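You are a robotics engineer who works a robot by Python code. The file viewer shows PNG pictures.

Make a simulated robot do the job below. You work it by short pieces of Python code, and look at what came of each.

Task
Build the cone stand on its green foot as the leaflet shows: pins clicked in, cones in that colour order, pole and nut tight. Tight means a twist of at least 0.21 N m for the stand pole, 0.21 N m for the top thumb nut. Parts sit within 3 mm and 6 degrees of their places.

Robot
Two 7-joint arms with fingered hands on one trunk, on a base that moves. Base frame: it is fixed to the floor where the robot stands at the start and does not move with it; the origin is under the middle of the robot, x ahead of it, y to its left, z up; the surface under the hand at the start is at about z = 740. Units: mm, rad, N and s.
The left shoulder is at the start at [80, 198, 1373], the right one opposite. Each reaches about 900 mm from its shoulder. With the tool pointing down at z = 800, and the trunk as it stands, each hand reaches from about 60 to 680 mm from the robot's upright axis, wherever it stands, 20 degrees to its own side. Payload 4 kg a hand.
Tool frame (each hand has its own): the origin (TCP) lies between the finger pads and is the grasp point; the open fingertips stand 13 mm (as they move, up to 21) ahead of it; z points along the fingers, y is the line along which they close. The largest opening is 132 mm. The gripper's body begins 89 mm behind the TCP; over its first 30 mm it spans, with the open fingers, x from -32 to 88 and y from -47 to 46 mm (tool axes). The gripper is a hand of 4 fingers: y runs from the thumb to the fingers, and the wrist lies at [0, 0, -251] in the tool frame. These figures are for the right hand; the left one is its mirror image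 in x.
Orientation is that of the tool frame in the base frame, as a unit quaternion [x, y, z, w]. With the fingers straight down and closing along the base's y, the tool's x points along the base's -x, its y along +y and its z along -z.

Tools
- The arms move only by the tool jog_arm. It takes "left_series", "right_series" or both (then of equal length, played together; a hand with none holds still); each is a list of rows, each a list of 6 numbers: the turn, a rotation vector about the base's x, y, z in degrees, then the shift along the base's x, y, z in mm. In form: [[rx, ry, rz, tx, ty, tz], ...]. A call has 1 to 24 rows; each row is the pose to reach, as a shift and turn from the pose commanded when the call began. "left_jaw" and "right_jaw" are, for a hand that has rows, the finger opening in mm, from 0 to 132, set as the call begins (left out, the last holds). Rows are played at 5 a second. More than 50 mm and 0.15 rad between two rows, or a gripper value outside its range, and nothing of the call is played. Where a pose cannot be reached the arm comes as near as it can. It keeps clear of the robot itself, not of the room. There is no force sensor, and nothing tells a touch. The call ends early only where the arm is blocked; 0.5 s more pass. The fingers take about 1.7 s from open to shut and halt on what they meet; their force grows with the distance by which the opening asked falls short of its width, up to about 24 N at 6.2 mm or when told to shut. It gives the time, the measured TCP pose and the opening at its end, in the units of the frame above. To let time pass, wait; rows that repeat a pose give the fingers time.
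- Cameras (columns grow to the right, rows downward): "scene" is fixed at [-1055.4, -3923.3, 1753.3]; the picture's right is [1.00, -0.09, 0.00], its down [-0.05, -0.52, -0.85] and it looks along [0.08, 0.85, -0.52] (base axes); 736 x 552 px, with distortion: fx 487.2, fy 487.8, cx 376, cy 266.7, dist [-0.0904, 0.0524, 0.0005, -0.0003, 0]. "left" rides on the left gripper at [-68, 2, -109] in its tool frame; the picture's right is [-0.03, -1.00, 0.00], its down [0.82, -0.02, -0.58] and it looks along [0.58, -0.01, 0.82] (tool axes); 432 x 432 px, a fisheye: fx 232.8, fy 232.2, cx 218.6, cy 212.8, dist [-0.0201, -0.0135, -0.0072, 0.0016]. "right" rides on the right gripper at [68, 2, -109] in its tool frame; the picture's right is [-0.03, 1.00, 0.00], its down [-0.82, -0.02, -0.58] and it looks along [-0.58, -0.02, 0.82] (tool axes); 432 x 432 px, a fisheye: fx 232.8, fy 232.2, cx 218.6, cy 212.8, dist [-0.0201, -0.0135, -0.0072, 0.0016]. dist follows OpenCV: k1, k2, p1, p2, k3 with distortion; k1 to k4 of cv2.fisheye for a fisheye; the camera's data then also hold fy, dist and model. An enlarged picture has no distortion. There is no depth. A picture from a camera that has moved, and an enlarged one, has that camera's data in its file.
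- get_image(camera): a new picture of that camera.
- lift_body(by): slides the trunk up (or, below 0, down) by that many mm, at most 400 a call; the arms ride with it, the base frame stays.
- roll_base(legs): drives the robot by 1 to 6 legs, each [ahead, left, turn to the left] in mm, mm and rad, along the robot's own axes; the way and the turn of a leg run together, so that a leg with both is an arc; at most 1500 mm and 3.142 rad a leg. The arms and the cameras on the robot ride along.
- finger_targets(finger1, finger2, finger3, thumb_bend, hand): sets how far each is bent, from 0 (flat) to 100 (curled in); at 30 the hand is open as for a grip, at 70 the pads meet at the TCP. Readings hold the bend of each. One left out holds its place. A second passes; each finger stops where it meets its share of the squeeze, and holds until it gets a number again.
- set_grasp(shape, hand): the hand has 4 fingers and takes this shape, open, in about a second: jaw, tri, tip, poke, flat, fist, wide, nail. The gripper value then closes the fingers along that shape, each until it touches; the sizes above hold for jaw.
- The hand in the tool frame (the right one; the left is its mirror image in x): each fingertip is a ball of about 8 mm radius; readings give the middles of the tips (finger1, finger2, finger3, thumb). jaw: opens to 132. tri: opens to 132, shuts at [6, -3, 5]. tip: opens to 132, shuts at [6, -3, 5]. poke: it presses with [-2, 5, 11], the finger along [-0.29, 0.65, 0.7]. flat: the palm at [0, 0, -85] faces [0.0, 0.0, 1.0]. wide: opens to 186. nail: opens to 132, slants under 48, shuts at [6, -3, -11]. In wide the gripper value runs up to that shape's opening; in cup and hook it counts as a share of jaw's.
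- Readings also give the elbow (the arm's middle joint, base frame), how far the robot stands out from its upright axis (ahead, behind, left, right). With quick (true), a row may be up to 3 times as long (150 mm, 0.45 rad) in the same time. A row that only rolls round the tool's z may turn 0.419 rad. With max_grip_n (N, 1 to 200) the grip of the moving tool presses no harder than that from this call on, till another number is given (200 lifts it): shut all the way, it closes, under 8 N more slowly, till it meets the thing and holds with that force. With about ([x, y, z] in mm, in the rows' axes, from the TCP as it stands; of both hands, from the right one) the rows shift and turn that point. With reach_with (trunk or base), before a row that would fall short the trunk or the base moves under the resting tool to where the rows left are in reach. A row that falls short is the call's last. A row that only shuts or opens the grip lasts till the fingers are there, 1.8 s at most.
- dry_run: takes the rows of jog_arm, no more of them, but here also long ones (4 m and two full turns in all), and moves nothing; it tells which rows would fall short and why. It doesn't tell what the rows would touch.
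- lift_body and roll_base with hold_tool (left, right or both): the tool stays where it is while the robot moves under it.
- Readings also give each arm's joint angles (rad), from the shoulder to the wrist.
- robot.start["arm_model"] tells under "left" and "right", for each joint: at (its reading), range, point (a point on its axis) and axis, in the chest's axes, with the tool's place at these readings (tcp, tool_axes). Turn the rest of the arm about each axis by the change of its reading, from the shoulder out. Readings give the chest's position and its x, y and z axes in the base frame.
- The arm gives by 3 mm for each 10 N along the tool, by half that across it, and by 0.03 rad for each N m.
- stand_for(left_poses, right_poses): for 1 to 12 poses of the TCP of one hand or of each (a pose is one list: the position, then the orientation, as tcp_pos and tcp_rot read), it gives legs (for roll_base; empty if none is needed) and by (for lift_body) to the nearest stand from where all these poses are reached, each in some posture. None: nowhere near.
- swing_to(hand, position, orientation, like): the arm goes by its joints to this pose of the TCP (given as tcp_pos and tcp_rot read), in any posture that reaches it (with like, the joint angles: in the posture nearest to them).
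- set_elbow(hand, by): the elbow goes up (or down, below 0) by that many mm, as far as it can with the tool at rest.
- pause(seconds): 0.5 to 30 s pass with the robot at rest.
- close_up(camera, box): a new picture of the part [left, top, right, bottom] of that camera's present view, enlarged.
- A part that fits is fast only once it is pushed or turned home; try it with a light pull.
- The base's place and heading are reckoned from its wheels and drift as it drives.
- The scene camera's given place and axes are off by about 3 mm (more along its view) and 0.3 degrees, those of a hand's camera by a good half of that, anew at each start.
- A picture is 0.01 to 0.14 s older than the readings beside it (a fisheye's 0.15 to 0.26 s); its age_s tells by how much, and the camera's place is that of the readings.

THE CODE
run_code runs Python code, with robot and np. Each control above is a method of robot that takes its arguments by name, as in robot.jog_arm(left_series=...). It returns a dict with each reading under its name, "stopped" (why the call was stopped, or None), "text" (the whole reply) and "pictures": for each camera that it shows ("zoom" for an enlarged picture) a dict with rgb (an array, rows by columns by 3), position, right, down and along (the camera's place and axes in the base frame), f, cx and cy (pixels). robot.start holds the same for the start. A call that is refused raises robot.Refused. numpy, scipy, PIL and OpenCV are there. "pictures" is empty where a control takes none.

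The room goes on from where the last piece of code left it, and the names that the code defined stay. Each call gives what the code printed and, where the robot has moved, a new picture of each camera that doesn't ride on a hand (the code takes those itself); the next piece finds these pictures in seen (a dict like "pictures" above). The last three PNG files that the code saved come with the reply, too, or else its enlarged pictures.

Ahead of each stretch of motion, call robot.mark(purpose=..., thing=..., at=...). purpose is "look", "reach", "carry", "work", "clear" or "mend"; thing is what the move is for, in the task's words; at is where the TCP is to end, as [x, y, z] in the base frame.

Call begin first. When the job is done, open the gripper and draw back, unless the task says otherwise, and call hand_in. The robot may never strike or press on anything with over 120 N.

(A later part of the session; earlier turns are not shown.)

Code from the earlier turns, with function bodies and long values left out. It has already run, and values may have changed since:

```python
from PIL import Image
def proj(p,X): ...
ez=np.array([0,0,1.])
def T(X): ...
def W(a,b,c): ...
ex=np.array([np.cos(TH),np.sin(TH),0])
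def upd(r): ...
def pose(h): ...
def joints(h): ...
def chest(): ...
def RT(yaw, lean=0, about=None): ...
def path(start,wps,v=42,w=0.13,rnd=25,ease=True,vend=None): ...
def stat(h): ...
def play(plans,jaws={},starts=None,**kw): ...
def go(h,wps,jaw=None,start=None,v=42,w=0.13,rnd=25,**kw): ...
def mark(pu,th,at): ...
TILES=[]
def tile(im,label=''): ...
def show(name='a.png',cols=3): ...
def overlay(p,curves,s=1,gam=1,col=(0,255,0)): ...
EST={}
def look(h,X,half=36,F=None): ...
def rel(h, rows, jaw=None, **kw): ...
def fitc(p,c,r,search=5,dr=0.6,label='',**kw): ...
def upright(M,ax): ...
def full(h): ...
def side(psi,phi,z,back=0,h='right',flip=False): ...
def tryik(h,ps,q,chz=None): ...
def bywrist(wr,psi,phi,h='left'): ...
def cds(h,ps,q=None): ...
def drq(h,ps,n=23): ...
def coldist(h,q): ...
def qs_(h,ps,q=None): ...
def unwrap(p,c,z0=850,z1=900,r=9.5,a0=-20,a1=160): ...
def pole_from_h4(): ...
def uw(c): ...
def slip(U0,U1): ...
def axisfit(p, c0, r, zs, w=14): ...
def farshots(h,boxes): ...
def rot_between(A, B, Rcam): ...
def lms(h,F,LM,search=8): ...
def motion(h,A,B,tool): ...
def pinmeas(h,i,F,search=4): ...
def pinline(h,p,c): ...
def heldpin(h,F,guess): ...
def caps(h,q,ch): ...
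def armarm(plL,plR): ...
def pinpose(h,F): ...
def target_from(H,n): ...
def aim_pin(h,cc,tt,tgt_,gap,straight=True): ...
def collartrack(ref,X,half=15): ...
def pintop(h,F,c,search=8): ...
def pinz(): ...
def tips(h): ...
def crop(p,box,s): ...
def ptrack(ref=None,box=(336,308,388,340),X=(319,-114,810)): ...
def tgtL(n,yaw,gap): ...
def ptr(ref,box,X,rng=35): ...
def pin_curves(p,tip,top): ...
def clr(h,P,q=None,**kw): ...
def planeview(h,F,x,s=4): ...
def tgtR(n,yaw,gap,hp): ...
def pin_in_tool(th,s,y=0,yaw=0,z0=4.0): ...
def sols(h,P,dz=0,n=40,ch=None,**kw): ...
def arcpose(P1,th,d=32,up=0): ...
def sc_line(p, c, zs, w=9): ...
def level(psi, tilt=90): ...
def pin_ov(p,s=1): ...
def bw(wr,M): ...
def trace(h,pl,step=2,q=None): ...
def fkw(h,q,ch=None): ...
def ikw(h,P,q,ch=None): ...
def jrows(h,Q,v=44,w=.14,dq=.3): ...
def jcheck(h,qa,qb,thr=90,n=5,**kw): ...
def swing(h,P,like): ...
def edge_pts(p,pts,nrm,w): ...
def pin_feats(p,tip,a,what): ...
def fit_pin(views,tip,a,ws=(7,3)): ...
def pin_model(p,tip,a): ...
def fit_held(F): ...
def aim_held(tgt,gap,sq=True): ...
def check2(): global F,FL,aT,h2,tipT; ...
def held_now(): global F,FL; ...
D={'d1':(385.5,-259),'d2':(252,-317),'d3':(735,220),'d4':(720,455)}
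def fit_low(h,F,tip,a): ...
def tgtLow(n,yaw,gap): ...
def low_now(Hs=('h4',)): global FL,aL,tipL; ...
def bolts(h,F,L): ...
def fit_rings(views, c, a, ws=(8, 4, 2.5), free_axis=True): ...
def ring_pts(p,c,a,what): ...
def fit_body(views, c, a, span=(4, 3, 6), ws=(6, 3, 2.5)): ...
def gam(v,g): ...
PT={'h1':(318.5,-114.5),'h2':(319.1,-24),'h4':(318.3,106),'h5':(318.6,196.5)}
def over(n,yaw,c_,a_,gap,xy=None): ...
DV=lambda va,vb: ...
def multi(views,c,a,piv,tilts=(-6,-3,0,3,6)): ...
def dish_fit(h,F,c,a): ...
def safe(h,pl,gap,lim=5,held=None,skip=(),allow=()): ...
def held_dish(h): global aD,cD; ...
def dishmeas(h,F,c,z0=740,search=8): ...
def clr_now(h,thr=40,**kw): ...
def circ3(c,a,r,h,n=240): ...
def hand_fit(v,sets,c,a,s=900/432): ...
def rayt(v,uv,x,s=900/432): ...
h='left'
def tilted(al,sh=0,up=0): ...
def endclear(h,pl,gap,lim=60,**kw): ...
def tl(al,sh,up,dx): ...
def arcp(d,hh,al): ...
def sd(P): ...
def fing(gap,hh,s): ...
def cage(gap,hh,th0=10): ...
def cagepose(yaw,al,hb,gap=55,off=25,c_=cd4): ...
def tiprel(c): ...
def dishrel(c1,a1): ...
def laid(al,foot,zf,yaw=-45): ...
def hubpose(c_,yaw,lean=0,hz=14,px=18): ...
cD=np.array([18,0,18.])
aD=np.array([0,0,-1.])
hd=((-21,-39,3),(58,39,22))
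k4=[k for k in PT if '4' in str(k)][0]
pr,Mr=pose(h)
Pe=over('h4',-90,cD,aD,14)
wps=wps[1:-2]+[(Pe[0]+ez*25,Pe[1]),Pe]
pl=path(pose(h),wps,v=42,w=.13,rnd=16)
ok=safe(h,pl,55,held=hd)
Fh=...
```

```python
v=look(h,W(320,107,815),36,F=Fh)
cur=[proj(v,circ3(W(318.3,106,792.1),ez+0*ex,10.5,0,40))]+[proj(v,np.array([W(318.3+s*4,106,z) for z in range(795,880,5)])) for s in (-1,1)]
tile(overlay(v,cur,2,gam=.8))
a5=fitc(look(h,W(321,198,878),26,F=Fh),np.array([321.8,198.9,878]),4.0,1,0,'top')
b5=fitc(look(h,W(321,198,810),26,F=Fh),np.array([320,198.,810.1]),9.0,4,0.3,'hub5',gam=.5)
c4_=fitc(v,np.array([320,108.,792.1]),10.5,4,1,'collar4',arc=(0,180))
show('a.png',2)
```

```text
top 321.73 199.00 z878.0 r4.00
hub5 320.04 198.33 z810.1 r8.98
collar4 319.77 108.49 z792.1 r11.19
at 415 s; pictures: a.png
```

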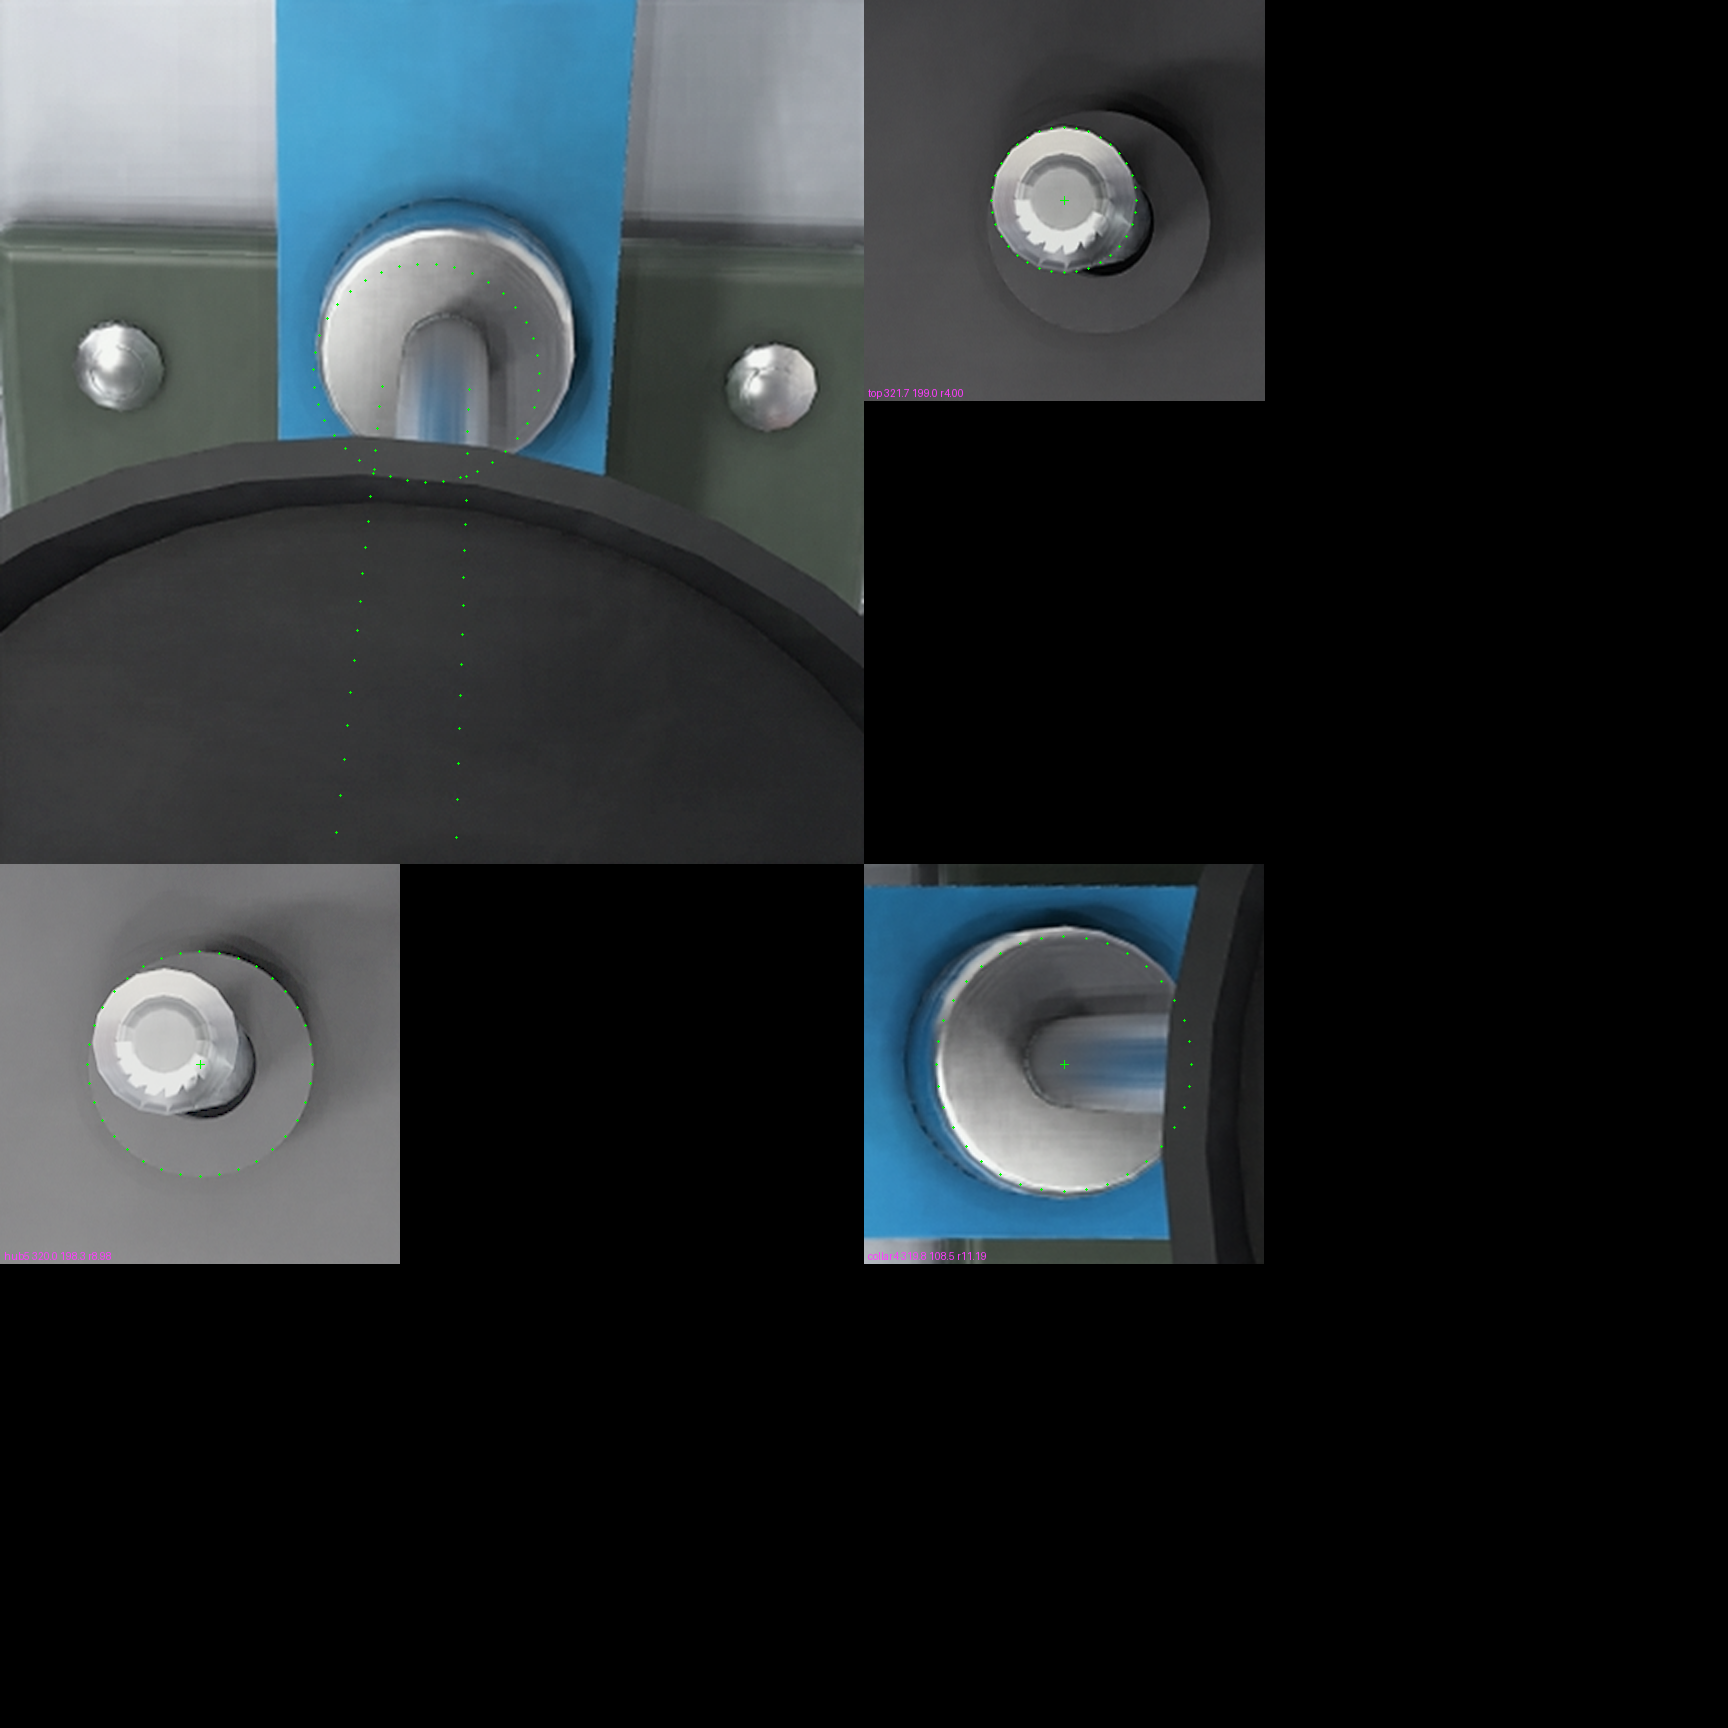

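```python
def aim(h,c_,a_,xyz,level=True):
    # pose (in terms of the readings) that brings the held point c_ to xyz as seen in the last picture, axis a_ upright
    p0,M=EST[h];pr,Mr=pose(h);M2=upright(M,-a_) if level else M
    return pr+(W(*xyz)-M2@c_-p0),M2@M.T@Mr
P=aim(h,cD,aD,(320,108.2,883.5));go(h,[P],v=8,w=.04)
Fh,cb=held_dish(h);tips(h);TILES.clear();v=look(h,W(320,107,815),36,F=Fh)
b5=fitc(look(h,W(321,198,810),26,F=Fh),np.array([320,198.,810.1]),9.0,4,0.3,'hub5',gam=.5)
c4_=fitc(v,np.array([320,108.,792.1]),11.8,4,.3,'collar4',arc=(0,180));show('a.png',2)
```

```text
left T [322.88 125.43 902.9 ] yaw -89.67 z [ -5.65  -0.28 -57.02] gap 73.1 q [-0.7  -0.86  0.62  1.96  0.88 -2.25 -1.62] chest [ 133.23   40.89 1424.6 ] t 417.2 None
fit rms 0.2016300119189413 sd [0.02 0.06 0.06 0.12 0.12]
dish [320.11 107.52 882.64] lean [0.28 0.12] in hand [19.37  0.81 20.75] [ 0.    0.09 -1.  ]
left tips [[-17.9, 43.8, 5.1], [18.8, 17.0, 8.3], [17.6, -12.0, 6.2], [-19.0, -44.5, 5.0]]
hub5 318.95 198.18 z810.1 r8.95
collar4 319.25 108.23 z792.1 r11.72
at 418 s; pictures: scene, a.png
```

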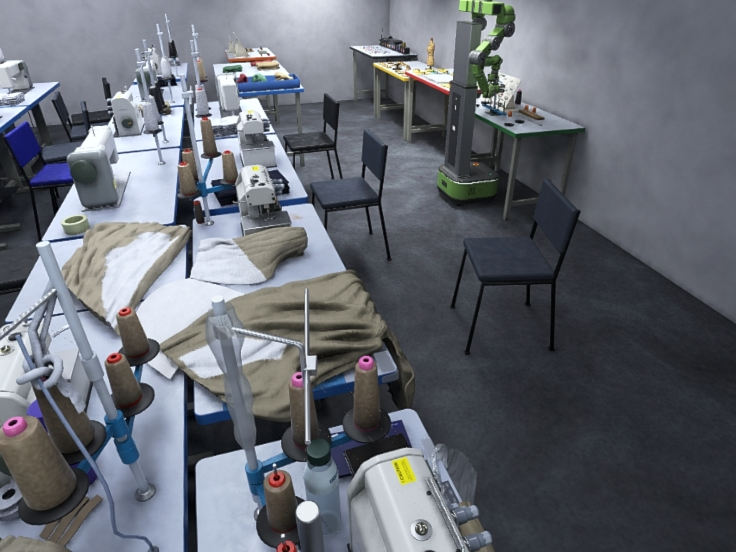

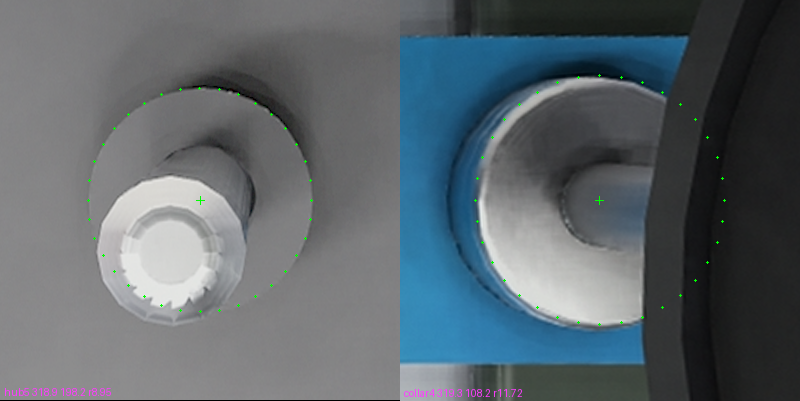

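```python
rel(h,[[-.8,.5,-2],[-.8,.5,-6],[-.8,.5,-10]]);Fh,cb=held_dish(h);tips(h);show('a.png',2)
```

```text
left T [322.68 125.89 894.3 ] yaw -89.75 z [ -5.56  -0.2  -57.03] gap 73.1 q [-0.7  -0.85  0.6   1.95  0.85 -2.21 -1.64] chest [ 133.33   40.87 1424.6 ] t 418.6 None
fit rms 0.1907396880466344 sd [0.02 0.06 0.06 0.12 0.12]
dish [319.19 107.29 873.99] lean [ 0.21 -0.01] in hand [19.29  0.81 20.69] [ 0.    0.09 -1.  ]
left tips [[-17.9, 43.8, 5.1], [18.8, 17.0, 8.3], [17.6, -12.0, 6.2], [-19.0, -44.5, 5.0]]
at 419 s; pictures: scene, a.png
```

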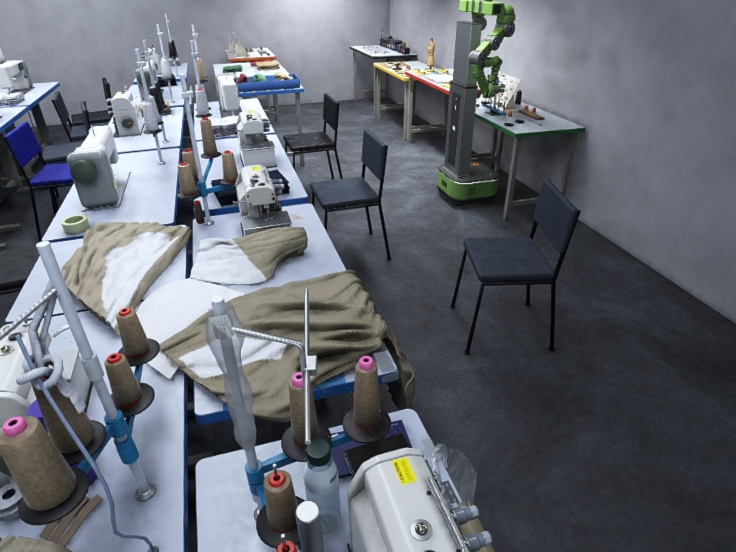

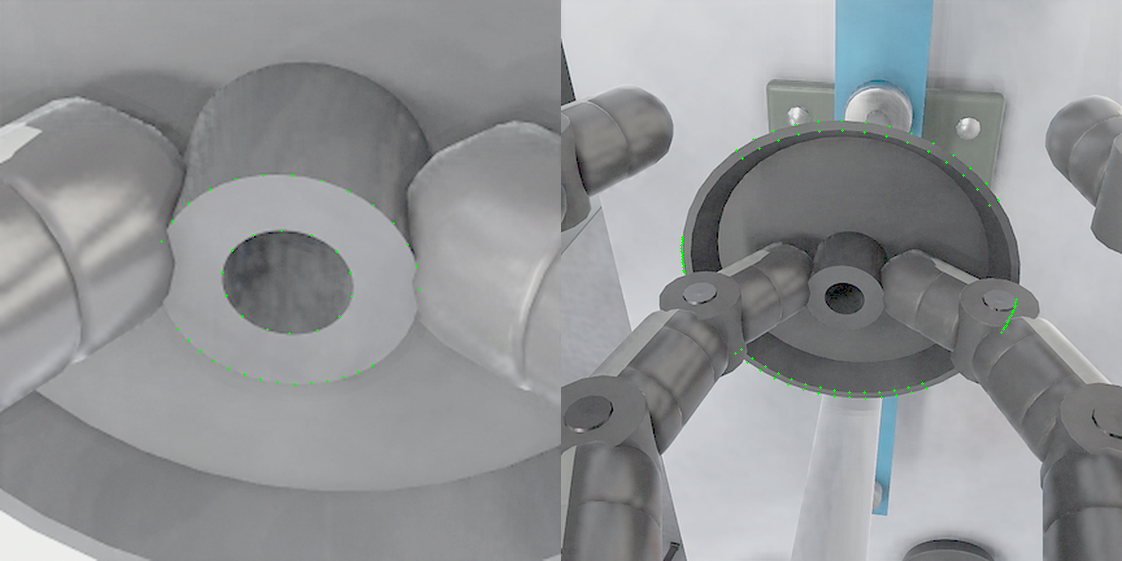

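```python
pr,Mr=pose(h);pl=path((pr,Mr),[(pr+W(0,.3,-79),None)],v=16);ok=safe(h,pl,45,skip=('pin4s',));print(ok)
if ok:
    play({h:pl});Fh,cb=held_dish(h);tips(h);tile(look('scene',W(318,100,830),14));show('a.png',3)
```

```text
left 7 rows; col 151 q [-0.69 -0.71  0.41  1.79  0.68 -1.9  -1.85] {'pole': (24, 'wrist', 6), 'bar': (19, 'fing', 6), 'pin5s': (24, 'cam', 6)}
every row is in reach
True
left T [321.03 124.52 815.4 ] yaw -89.75 z [ -5.56  -0.2  -57.03] gap 73.1 q [-0.71 -0.72  0.42  1.79  0.67 -1.89 -1.83] chest [ 133.33   40.87 1424.6 ] t 421.0 None
fit rms 0.24450437663247232 sd [0.02 0.07 0.07 0.12 0.13]
dish [318.6  106.81 794.  ] lean [0.31 0.08] in hand [19.45  0.73 20.77] [ 0.    0.09 -1.  ]
left tips [[-17.9, 43.8, 5.1], [18.8, 17.0, 8.3], [17.6, -12.0, 6.2], [-19.0, -44.5, 5.0]]
at 422 s; pictures: scene
```

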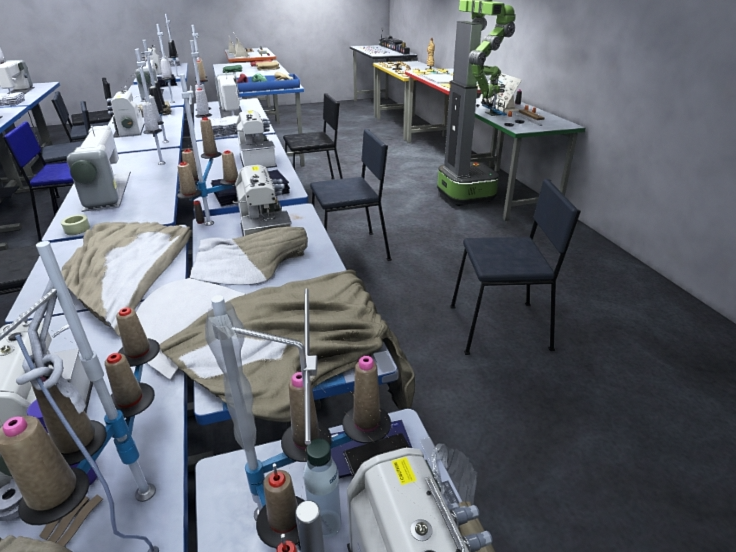

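```python
pr,Mr=pose(h);mark('clear','black dish',pr+W(-4,6,120))
upd(robot.finger_targets(finger2=59,finger3=59,hand='left'))
go(h,[(pr+W(0,0,85),None),(pr+W(-4,6,120),RT(-85))],v=32,rnd=10)
F=full(h);tile(Image.fromarray(gam(F,.7)['rgb']).resize((864,864)));tile(look('scene',W(318,130,830),13));show('a.png',2)
print(D)
```

```text
left T [316.47 130.59 935.1 ] yaw -85.35 z [  0.31  -0.18 -57.3 ] gap 73.1 q [-0.81 -0.96  0.63  2.12  0.8  -2.24 -1.45] chest [ 133.18   41.11 1421.3 ] t 424.3 None
{'d1': (385.5, -259), 'd2': (252, -317), 'd3': (735, 220), 'd4': (720, 455)}
at 425 s; pictures: scene, a.png
```

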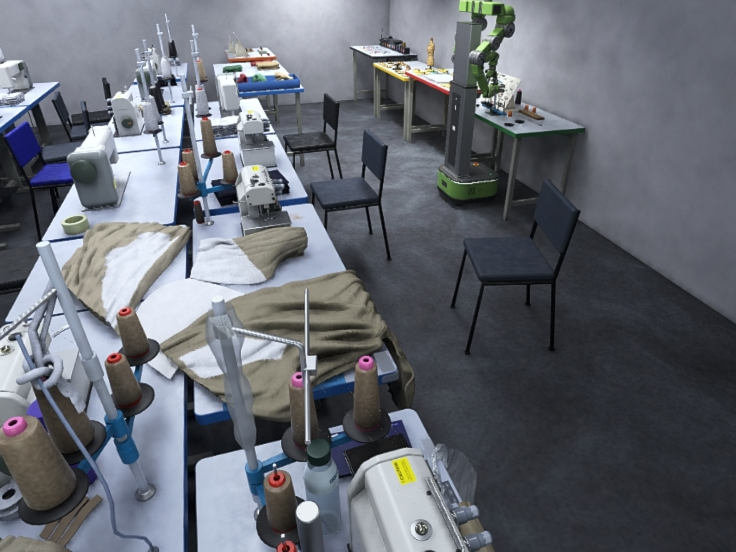

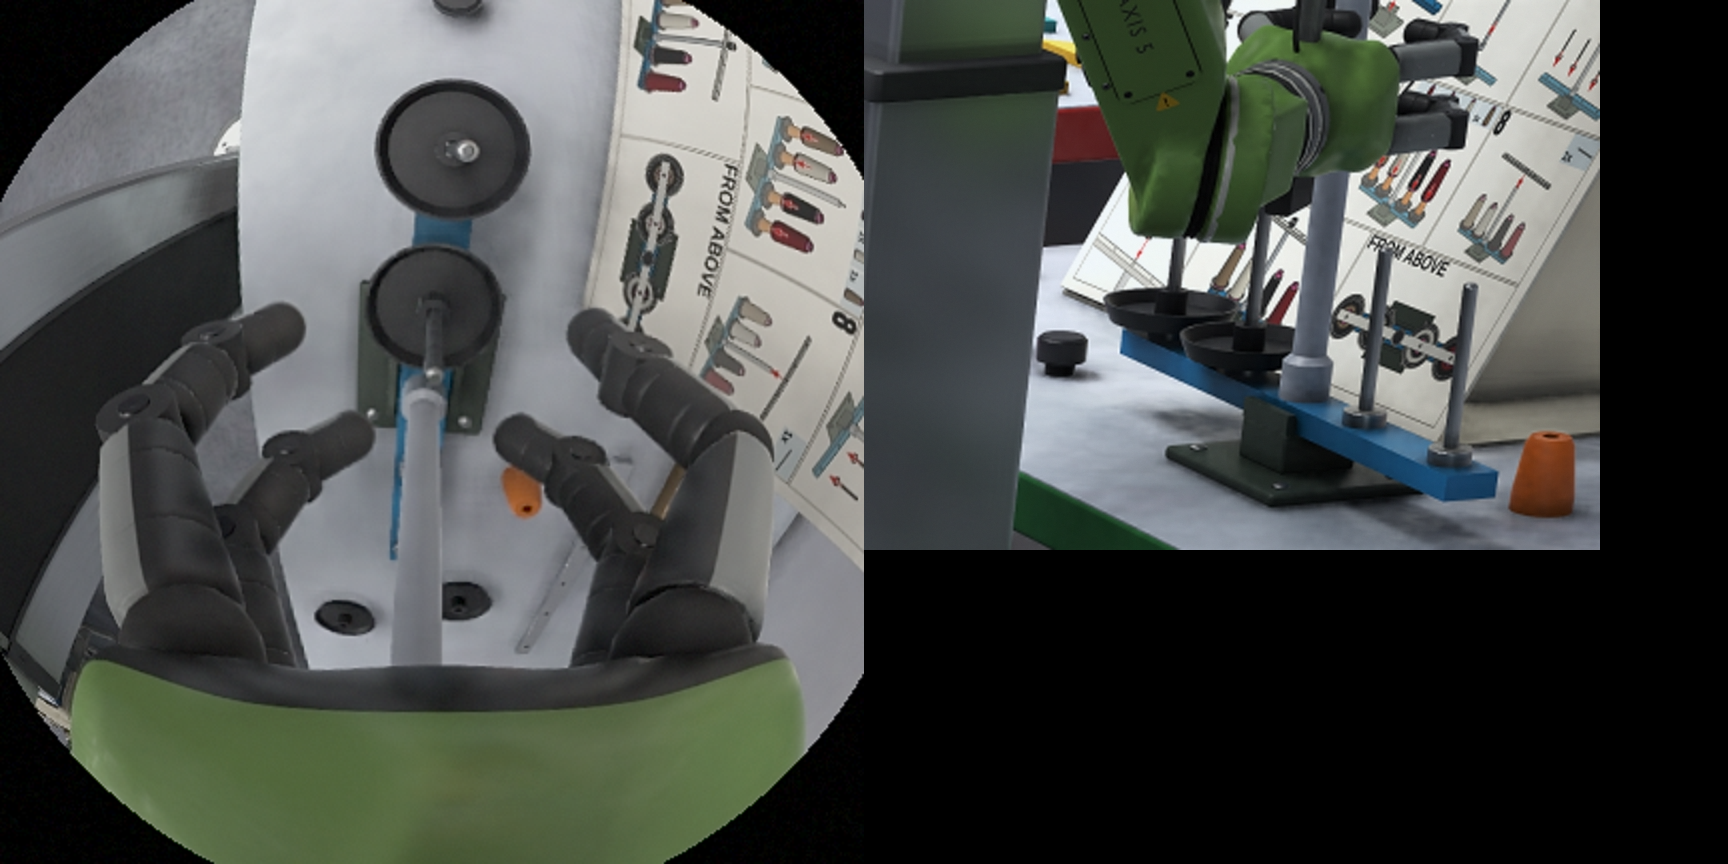

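```python
ch0=chest();qR=joints('right');print(qR,T(ch0[1][:,0]))
def chb(back,dz=0): return (ch0[0]-ch0[1][:,0]*back+ez*dz,ch0[1])
def hubposeR(c_,yaw,hz=16): 
    M_=RT(yaw);return W(c_[0],c_[1],740+hz)-M_@np.array([-18,0,5.5]),M_
for back in (160,190,220,250):
    ch=chb(back);o=[]
    for n,P in (('d1',hubposeR(D['d1'],-90)),('d2',hubposeR(D['d2'],-90)),('d2hi',hubposeR(D['d2'],-90,120)),('mid',hubposeR((285,-240),-90,170)),('h1',hubposeR(PT['h1'],-90,170)),('h2',hubposeR(PT['h2'],-90,170))):
        q=ikw('right',P,[-0.2,-.5,.4,1.5,2.5,1.8,.3],ch);o.append((n,round(coldist('right',q))))
    for n,P in (('white',(W(277,389,860),RT(-60))),('whiteUp',(W(295,300,1010),RT(-60))),('nut',(W(310,305,760),RT(-60))),('nutUp',(W(315,280,1000),RT(-60))),('brown',(W(286,514,860),RT(-60)))):
        q=ikw('left',P,[0.3,-.5,.4,1.5,.5,-1.8,-1.8],ch);o.append((n,round(coldist('left',q))))
    print(back,o)
ch=chb(230);P=hubposeR(D['d1'],-90,75)
for s_ in sols('right',P,ch=ch,n=30)[:8]:print(s_)
```

```text
[-0.37 -1.02 -0.17  1.85 -0.67  1.16  1.48] [1. 0. 0.]
160 [('d1', 135), ('d2', 89), ('d2hi', 66), ('mid', 46), ('h1', 90), ('h2', 121), ('white', 76), ('whiteUp', 46), ('nut', 96), ('nutUp', 60), ('brown', 127)]
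190 [('d1', 154), ('d2', 99), ('d2hi', 73), ('mid', 60), ('h1', 95), ('h2', 121), ('white', 87), ('whiteUp', 57), ('nut', 110), ('nutUp', 70), ('brown', 137)]
220 [('d1', 174), ('d2', 111), ('d2hi', 84), ('mid', 74), ('h1', 103), ('h2', 124), ('white', 100), ('whiteUp', 70), ('nut', 126), ('nutUp', 83), ('brown', 149)]
250 [('d1', 196), ('d2', 125), ('d2hi', 98), ('mid', 90), ('h1', 114), ('h2', 130), ('white', 115), ('whiteUp', 85), ('nut', 142), ('nutUp', 99), ('brown', 164)]
(np.float64(0.26), array([ 0.29, -0.07,  0.75,  0.76,  2.61,  1.74, -0.82]), 144, 'bar', 115, 'fing')
(np.float64(0.2), array([ 0.29,  0.36, -0.25,  1.47,  0.63, -1.94, -2.8 ]), 213, 'bar', 115, 'fing')
(np.float64(0.2), array([ 0.29,  0.26, -0.03,  1.36,  0.63, -1.93, -2.8 ]), 197, 'bar', 115, 'fing')
(np.float64(0.2), array([ 0.29,  0.24, -0.01,  1.35,  0.62, -1.93, -2.8 ]), 195, 'bar', 115, 'fing')
(np.float64(0.19), array([ 0.29,  0.22,  0.05,  1.31,  0.62, -1.92, -2.81]), 190, 'bar', 115, 'fing')
(np.float64(0.14), array([ 0.29,  0.  ,  0.55,  0.95,  0.57, -1.81, -2.86]), 155, 'bar', 115, 'fing')
(np.float64(0.06), array([ 0.29,  0.44, -0.39,  1.54,  0.63, -1.93, -2.8 ]), 225, 'bar', 115, 'fing')
at 425 s; pictures: none, as the robot has not moved
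```

```python
_chest=chest
try:
    chest=lambda:chb(250)
    P=hubposeR(D['d1'],-90,70);qb=ikw('right',P,[0.29,0.1,0.3,1.15,2.6,1.85,-.8]);print(qb)
    jcheck('right',qR,qb,thr=150,n=9,gap=60)
    qL=joints('left');CL=caps('left',qL,chest())
    print([round(min(np.linalg.norm(A_[:,None]-B_[None],axis=2).min()-r1-r2 for A_,r1 in CL for B_,r2 in caps('right',qR+(qb-qR)*f,chest()))) for f in np.linspace(0,1,11)])
finally: chest=_chest
```

```text
[ 0.28  0.19  0.27  1.05  2.57  1.83 -0.85]
joint line [[37.0, -50.0, 982.0], [137.0, -122.0, 1004.0], [196.0, -220.0, 1004.0], [219.0, -314.0, 977.0], [220.0, -379.0, 925.0], [223.0, -401.0, 861.0], [248.0, -382.0, 807.0], [304.0, -333.0, 785.0], [385.0, -277.0, 815.0]] col 85 {'bar': (113, 'fing', 1.0), 'pin1s': (62, 'wrist', 0.73), 'pin2s': (125, 'wrist', 0.68)}
[89, 130, 191, 173, 161, 168, 183, 183, 176, 176, 182]
at 425 s; pictures: none, as the robot has not moved
```

```python
h='right';P=hubposeR(D['d1'],-90,110);mark('reach','black dish',hubposeR(D['d1'],-90,16)[0])
r=upd(robot.roll_base(legs=[[-250,0,0]]));print(r['text'].split('time:')[0],r['stopped']);stat('left');stat('right')
upd(robot.finger_targets(finger1=48,finger2=60,finger3=60,thumb_bend=48,hand='right'));tips(h)
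qb=ikw(h,P,[0.28,0.1,0.3,1.15,2.57,1.85,-.8]);jcheck(h,joints(h),qb,thr=100,n=9,gap=70)
swing(h,P,qb);F=full(h);tips(h);c1=dishmeas(h,F,D['d1']);c2=dishmeas(h,F,D['d2']);tile(Image.fromarray(gam(F,.7)['rgb']).resize((864,864)));show('a.png',2)
```

```text
None
left T [ 68.55 130.11 936.  ] yaw -85.60 z [  0.15  -0.17 -57.3 ] gap 73.1 q [-0.81 -0.96  0.63  2.12  0.8  -2.24 -1.45] chest [-115.41   41.3  1421.3 ] t 427.3 None
right T [ 40.62 -49.88 982.9 ] yaw -118.85 z [45.14 35.25  1.69] gap 23.2 q [-0.37 -1.02 -0.17  1.84 -0.67  1.16  1.48] chest [-115.41   41.3  1421.3 ] t 427.3 None
right tips [[17.4, 32.1, 0.4], [-17.9, 15.7, -1.1], [-17.5, -15.4, -0.2], [18.0, -31.4, -1.8]]
joint line [[41.0, -50.0, 981.0], [141.0, -122.0, 1015.0], [199.0, -222.0, 1027.0], [218.0, -318.0, 1008.0], [216.0, -385.0, 959.0], [219.0, -407.0, 896.0], [246.0, -386.0, 841.0], [305.0, -336.0, 822.0], [385.0, -277.0, 856.0]] col 84 {'pin1s': (77, 'wrist', 0.68)}
right T [ 384.74 -277.41  855.1 ] yaw -90.10 z [ -0.07   0.09 -57.3 ] gap 73.2 q [ 0.28  0.14  0.29  1.21  2.48  2.01 -0.95] chest [-110.58   40.41 1425.7 ] t 433.2 None
right tips [[18.3, 44.1, 4.7], [-17.4, 24.3, 4.6], [-17.8, -24.1, 4.8], [19.0, -44.7, 5.3]]
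hub 388.02 -260.33 z758.2 r4.41
hub 254.05 -318.58 z758.2 r4.39
at 434 s; pictures: scene, a.png
```

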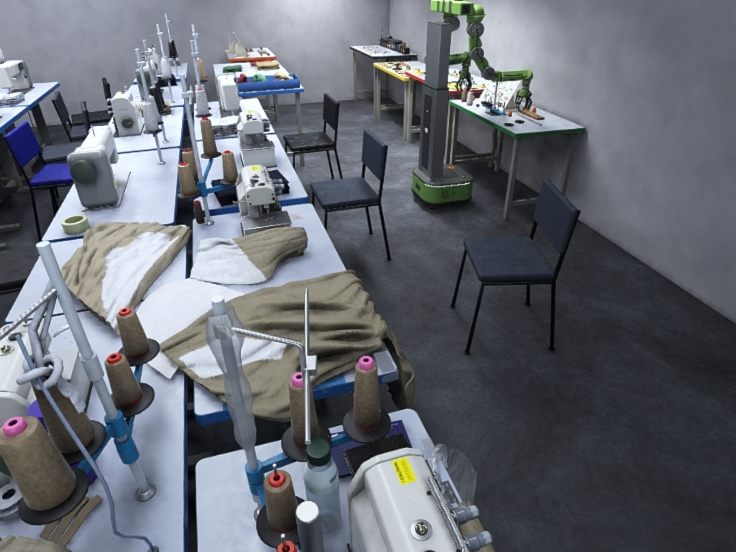

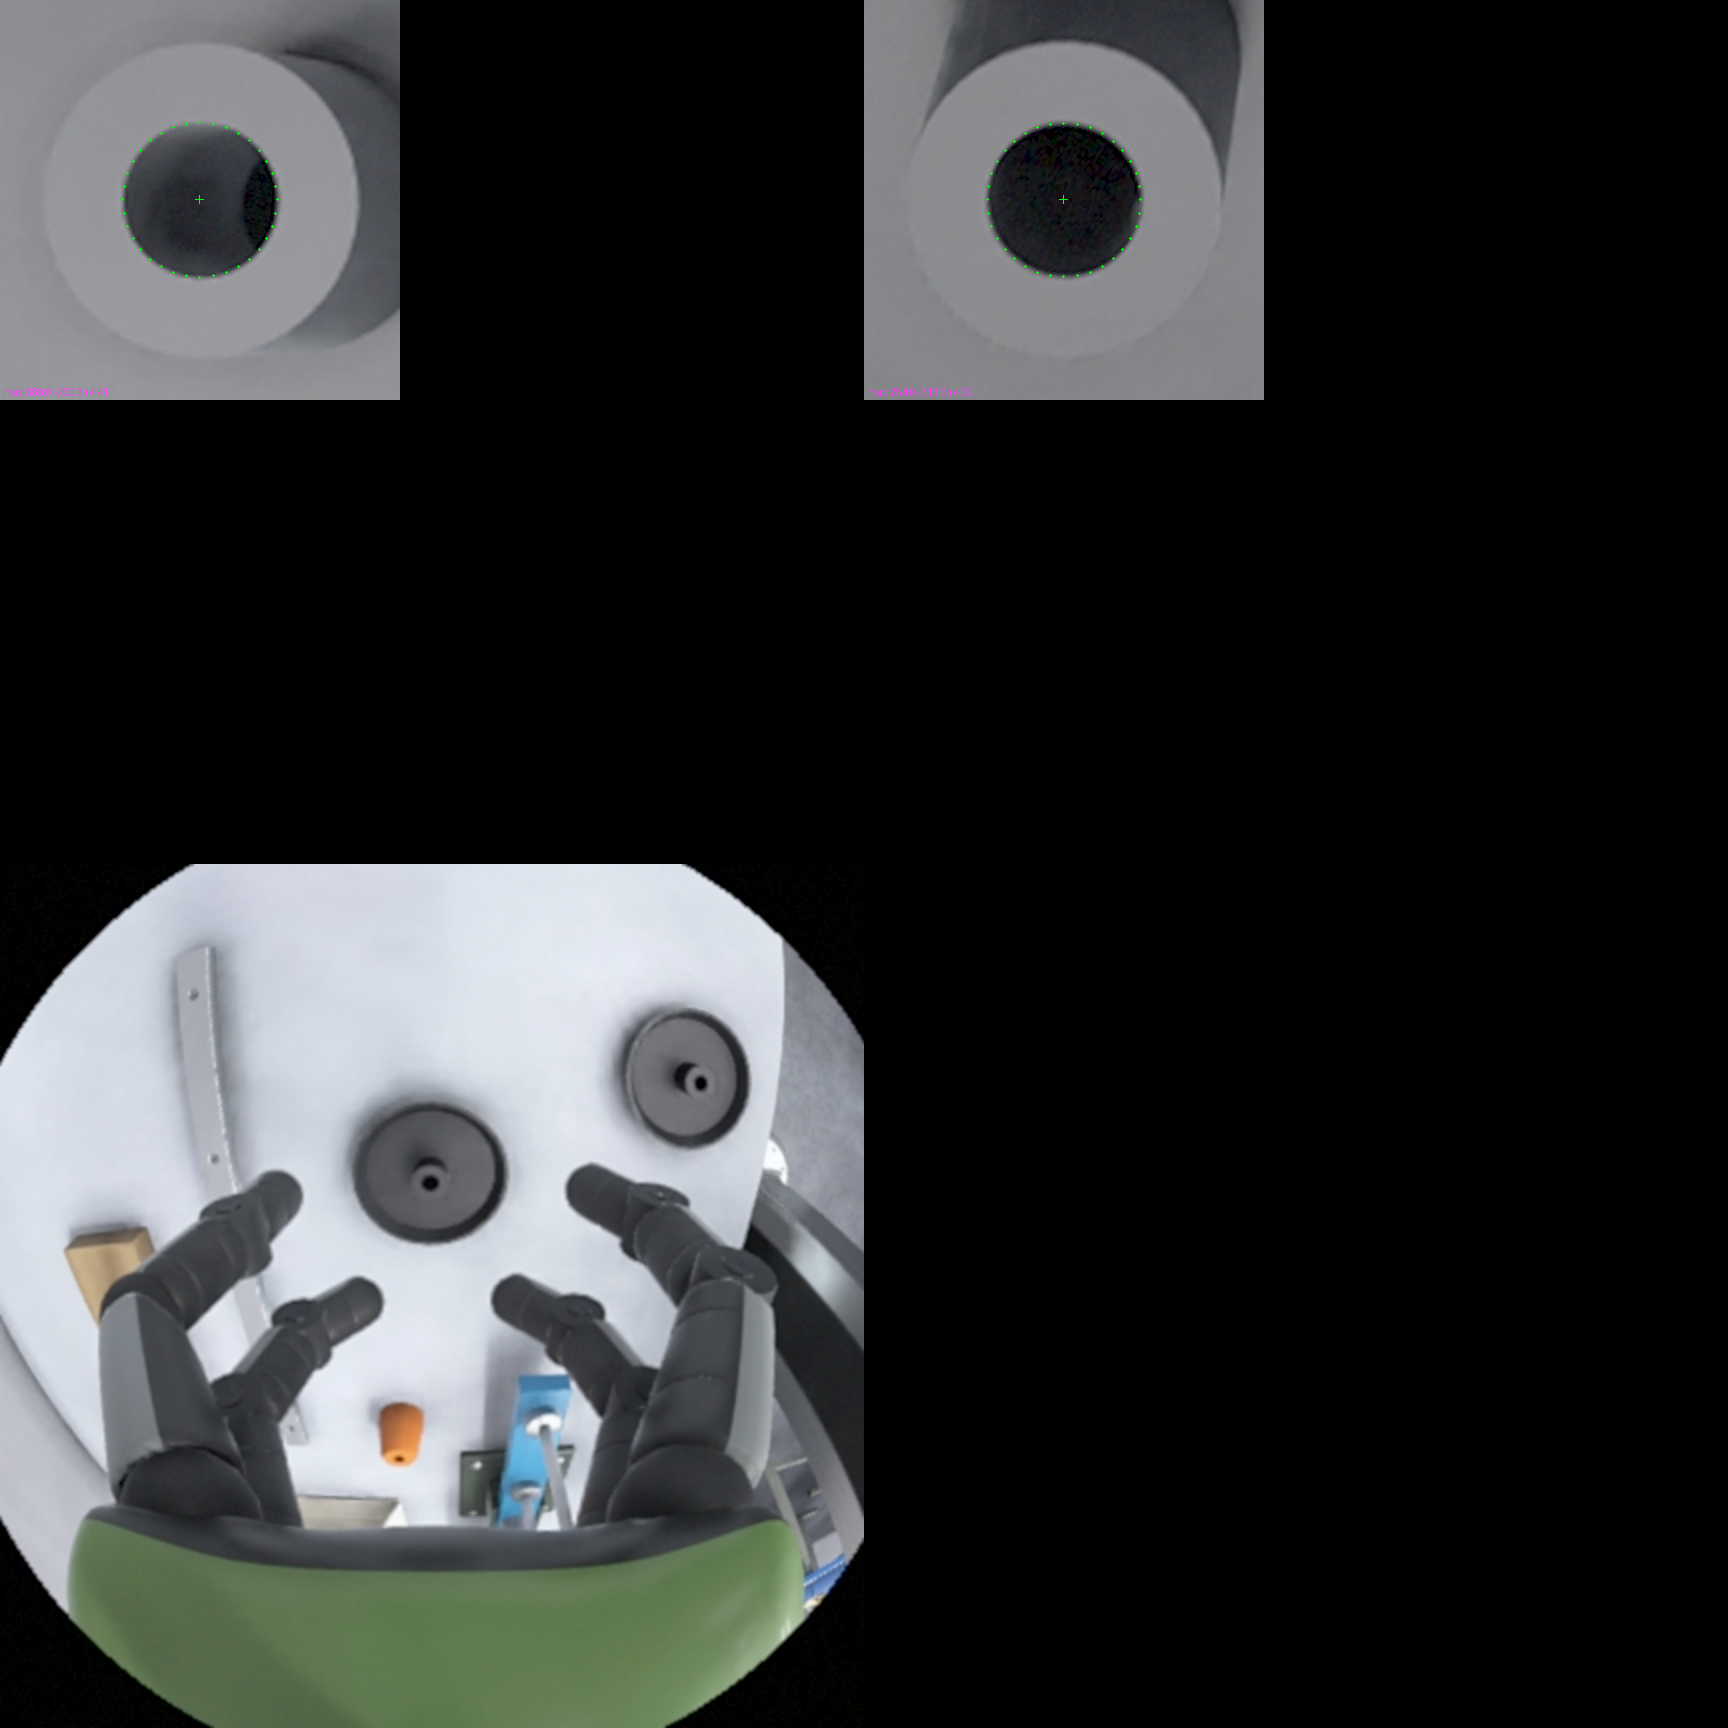

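```python
def to_hand(h,c_,want):
    # table-frame shift that puts the point c_ (tool frame, as measured) at `want`
    return T(EST[h][1]@(np.array(c_)-np.array(want,float)))
P=aim(h,np.array([-18,0,34.]),None,(c1[0],c1[1],740),level=False);go(h,[P],v=32)
cD=np.array([-18,0,34.]);aD=np.array([0,0,-1.]);Fh,cb=held_dish(h);show('a.png',2);print(to_hand(h,cD,(-18,0,21.2)))
```

```text
right T [ 387.51 -277.84  773.7 ] yaw -90.10 z [ -0.07   0.09 -57.3 ] gap 73.2 q [ 0.28  0.29  0.1   0.97  2.65  1.64 -0.77] chest [-110.49   40.38 1425.7 ] t 435.1 None
fit rms 0.20721948376201366 sd [0.03 0.06 0.07 0.13 0.13]
dish [ 388.27 -260.08  740.46] lean [-0.22  0.23] in hand [-17.37  -0.    33.63] [-0.01  0.01 -1.  ]
[ -0.03  -0.6  -12.43]
at 436 s; pictures: scene, a.png
```

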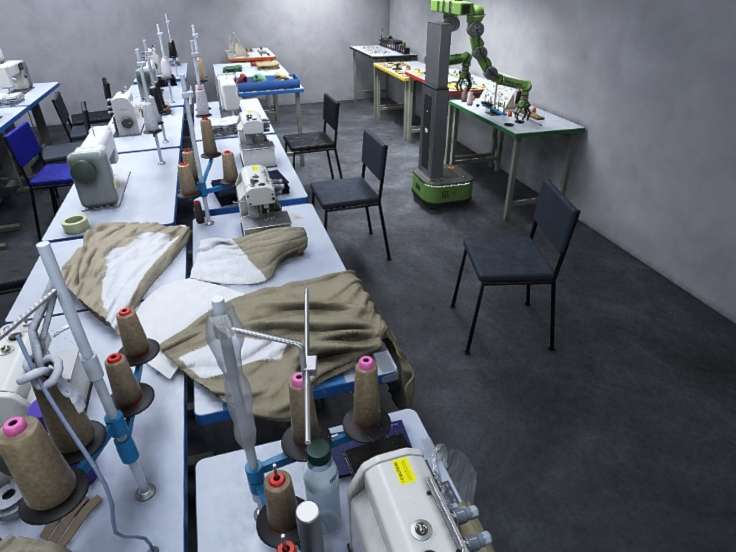

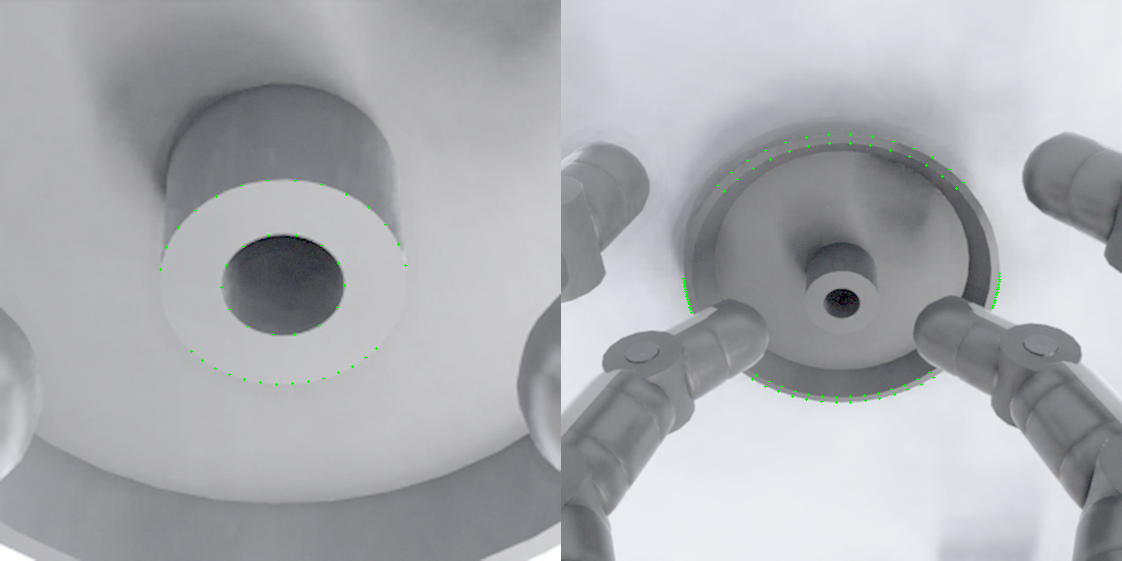

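```python
d=to_hand(h,cD,(-17.8,0,20.3));rel(h,[[d[0],d[1],d[2]*.55],list(d)])
cD=np.array([-18,0,20.5]);Fh,cb=held_dish(h);TILES.clear()
if abs(cD[2]-20.3)<1.3 and abs(cD[0]+17.8)<2:
    r=upd(robot.finger_targets(finger2=69,finger3=69,hand=h));tips(h);Fh,cb=held_dish(h);tips(h);show('a.png',2)
```

```text
right T [ 389.49 -278.6   760.7 ] yaw -90.10 z [ -0.23   0.11 -57.3 ] gap 73.2 q [ 0.28  0.33  0.06  0.92  2.68  1.57 -0.75] chest [-110.22   40.22 1425.7 ] t 436.3 None
fit rms 0.2137189313407252 sd [0.03 0.06 0.06 0.13 0.12]
dish [ 388.67 -260.92  739.85] lean [-0.14  0.39] in hand [-18.03  -0.39  20.89] [-0.01  0.   -1.  ]
right tips [[18.3, 44.1, 4.7], [-18.2, 14.9, 6.2], [-17.6, -13.7, 6.4], [19.0, -44.7, 5.3]]
fit rms 0.22270943066454957 sd [0.03 0.06 0.07 0.13 0.12]
dish [ 386.87 -261.48  739.45] lean [-0.17  0.37] in hand [-17.61   0.78  21.02] [-0.01  0.01 -1.  ]
right tips [[18.3, 44.1, 4.7], [-17.9, 14.8, 8.0], [-18.1, -12.6, 6.2], [19.0, -44.7, 5.3]]
at 439 s; pictures: scene, a.png
```

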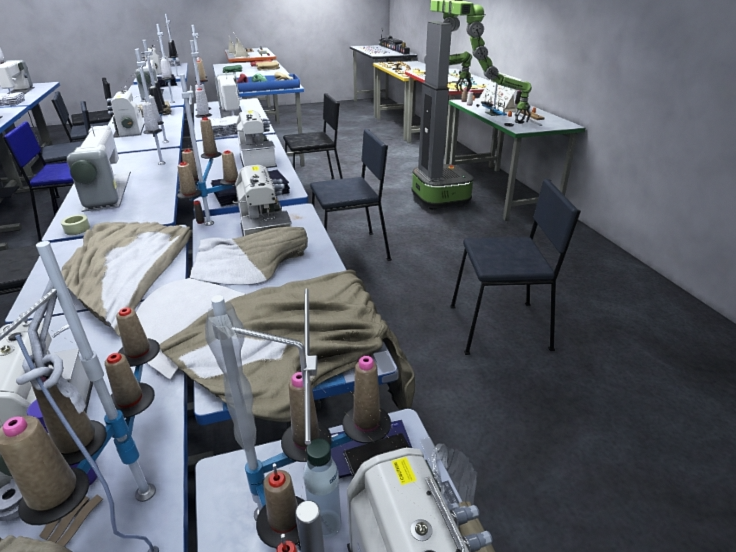

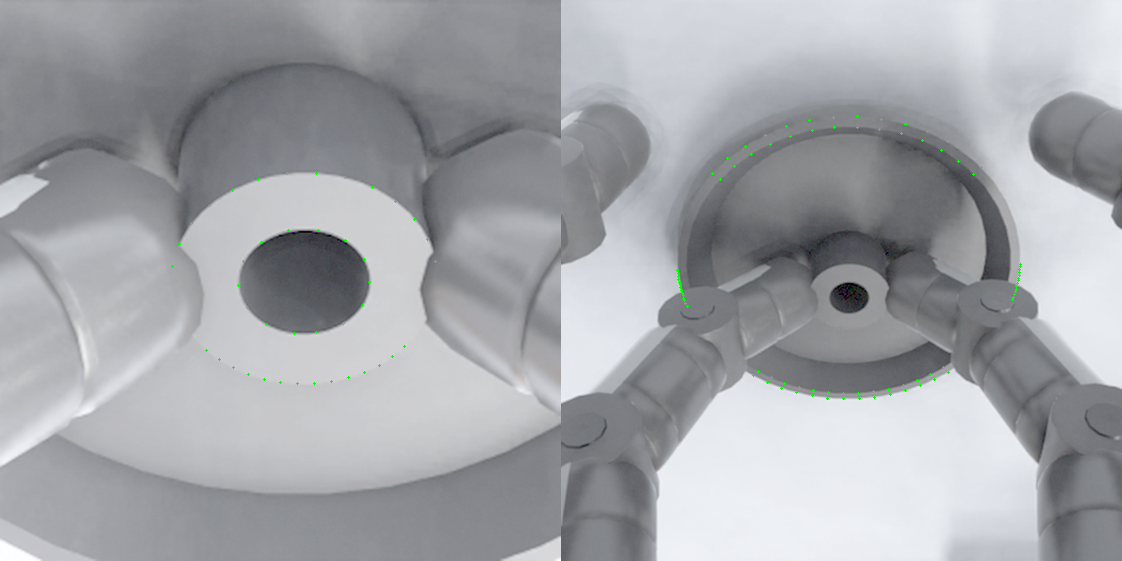

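```python
hdR=((-57,-39,3),(22,39,22));Pe=over('h2',-90,cD,aD,14,xy=(PT['h2'][0]+1.5,PT['h2'][1]-1));mark('carry','black dish',Pe[0]-ez*100)
rel(h,[[0,0,6],[0,0,16],[0,0,26]]);Fh,cb=held_dish(h);tips(h);TILES.clear()
if abs(cD[2]-21)<1.5 and aD[2]<-.99:
    pr,Mr=pose(h);Pe=over('h2',-90,cD,aD,14,xy=(PT['h2'][0]+1.5,PT['h2'][1]-1))
    pl=path((pr,Mr),[(W(375,-240,915),None),(W(335,-110,935),None),(Pe[0]+ez*15,Pe[1]),Pe],v=42,rnd=14)
    if safe(h,pl,55,held=hdR):
        play({h:pl});Fh,cb=held_dish(h);tips(h);TILES.clear()
        c_=fitc(look(h,W(320,-25,800),36,F=Fh),np.array([320,-25.,792.1]),11.8,5,.3,'collar2',arc=(180,360))
        a1=pintop(h,Fh,(PT['h1'][0]+1.5,PT['h1'][1]-1,878));tile(Image.fromarray(gam(Fh,.8)['rgb']).resize((864,864)));show('a.png',2)
```

```text
right T [ 387.65 -276.33  785.8 ] yaw -90.10 z [ -0.07   0.09 -57.3 ] gap 73.2 q [ 0.28  0.26  0.13  1.02  2.63  1.69 -0.8 ] chest [-110.58   40.41 1425.7 ] t 439.6 None
fit rms 0.24495069208079515 sd [0.03 0.06 0.07 0.14 0.12]
dish [ 387.88 -260.05  764.65] lean [-6.24  0.02] in hand [-17.92  -0.09  21.08] [-0.    0.11 -0.99]
right tips [[18.3, 44.1, 4.7], [-18.3, 16.2, 7.8], [-18.1, -12.6, 6.2], [19.0, -44.7, 5.3]]
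right 10 rows; col 136 q [-0.29 -0.04  0.47  1.41  2.17  2.53 -0.7 ] {'pole': (18, 'held', 9), 'pin1s': (25, 'held', 4), 'pin2s': (13, 'held', 9)}
every row is in reach
right T [322.51 -41.67 916.5 ] yaw -90.07 z [ -6.61  -0.15 -56.92] gap 73.2 q [-0.29 -0.06  0.5   1.39  2.17  2.53 -0.71] chest [-110.49   40.8  1425.2 ] t 442.6 None
fit rms 0.2349152431864907 sd [0.04 0.06 0.07 0.16 0.11]
dish [319.79 -24.93 895.57] lean [-0.44  0.15] in hand [-17.98  -0.18  21.11] [-0.    0.12 -0.99]
right tips [[18.3, 44.1, 4.7], [-18.3, 16.2, 7.8], [-17.3, -12.0, 6.1], [19.0, -44.7, 5.3]]
collar2 322.67 -24.79 z792.1 r11.77
top 320.73 -116.63 z878.0 r4.00
at 443 s; pictures: scene, a.png
```

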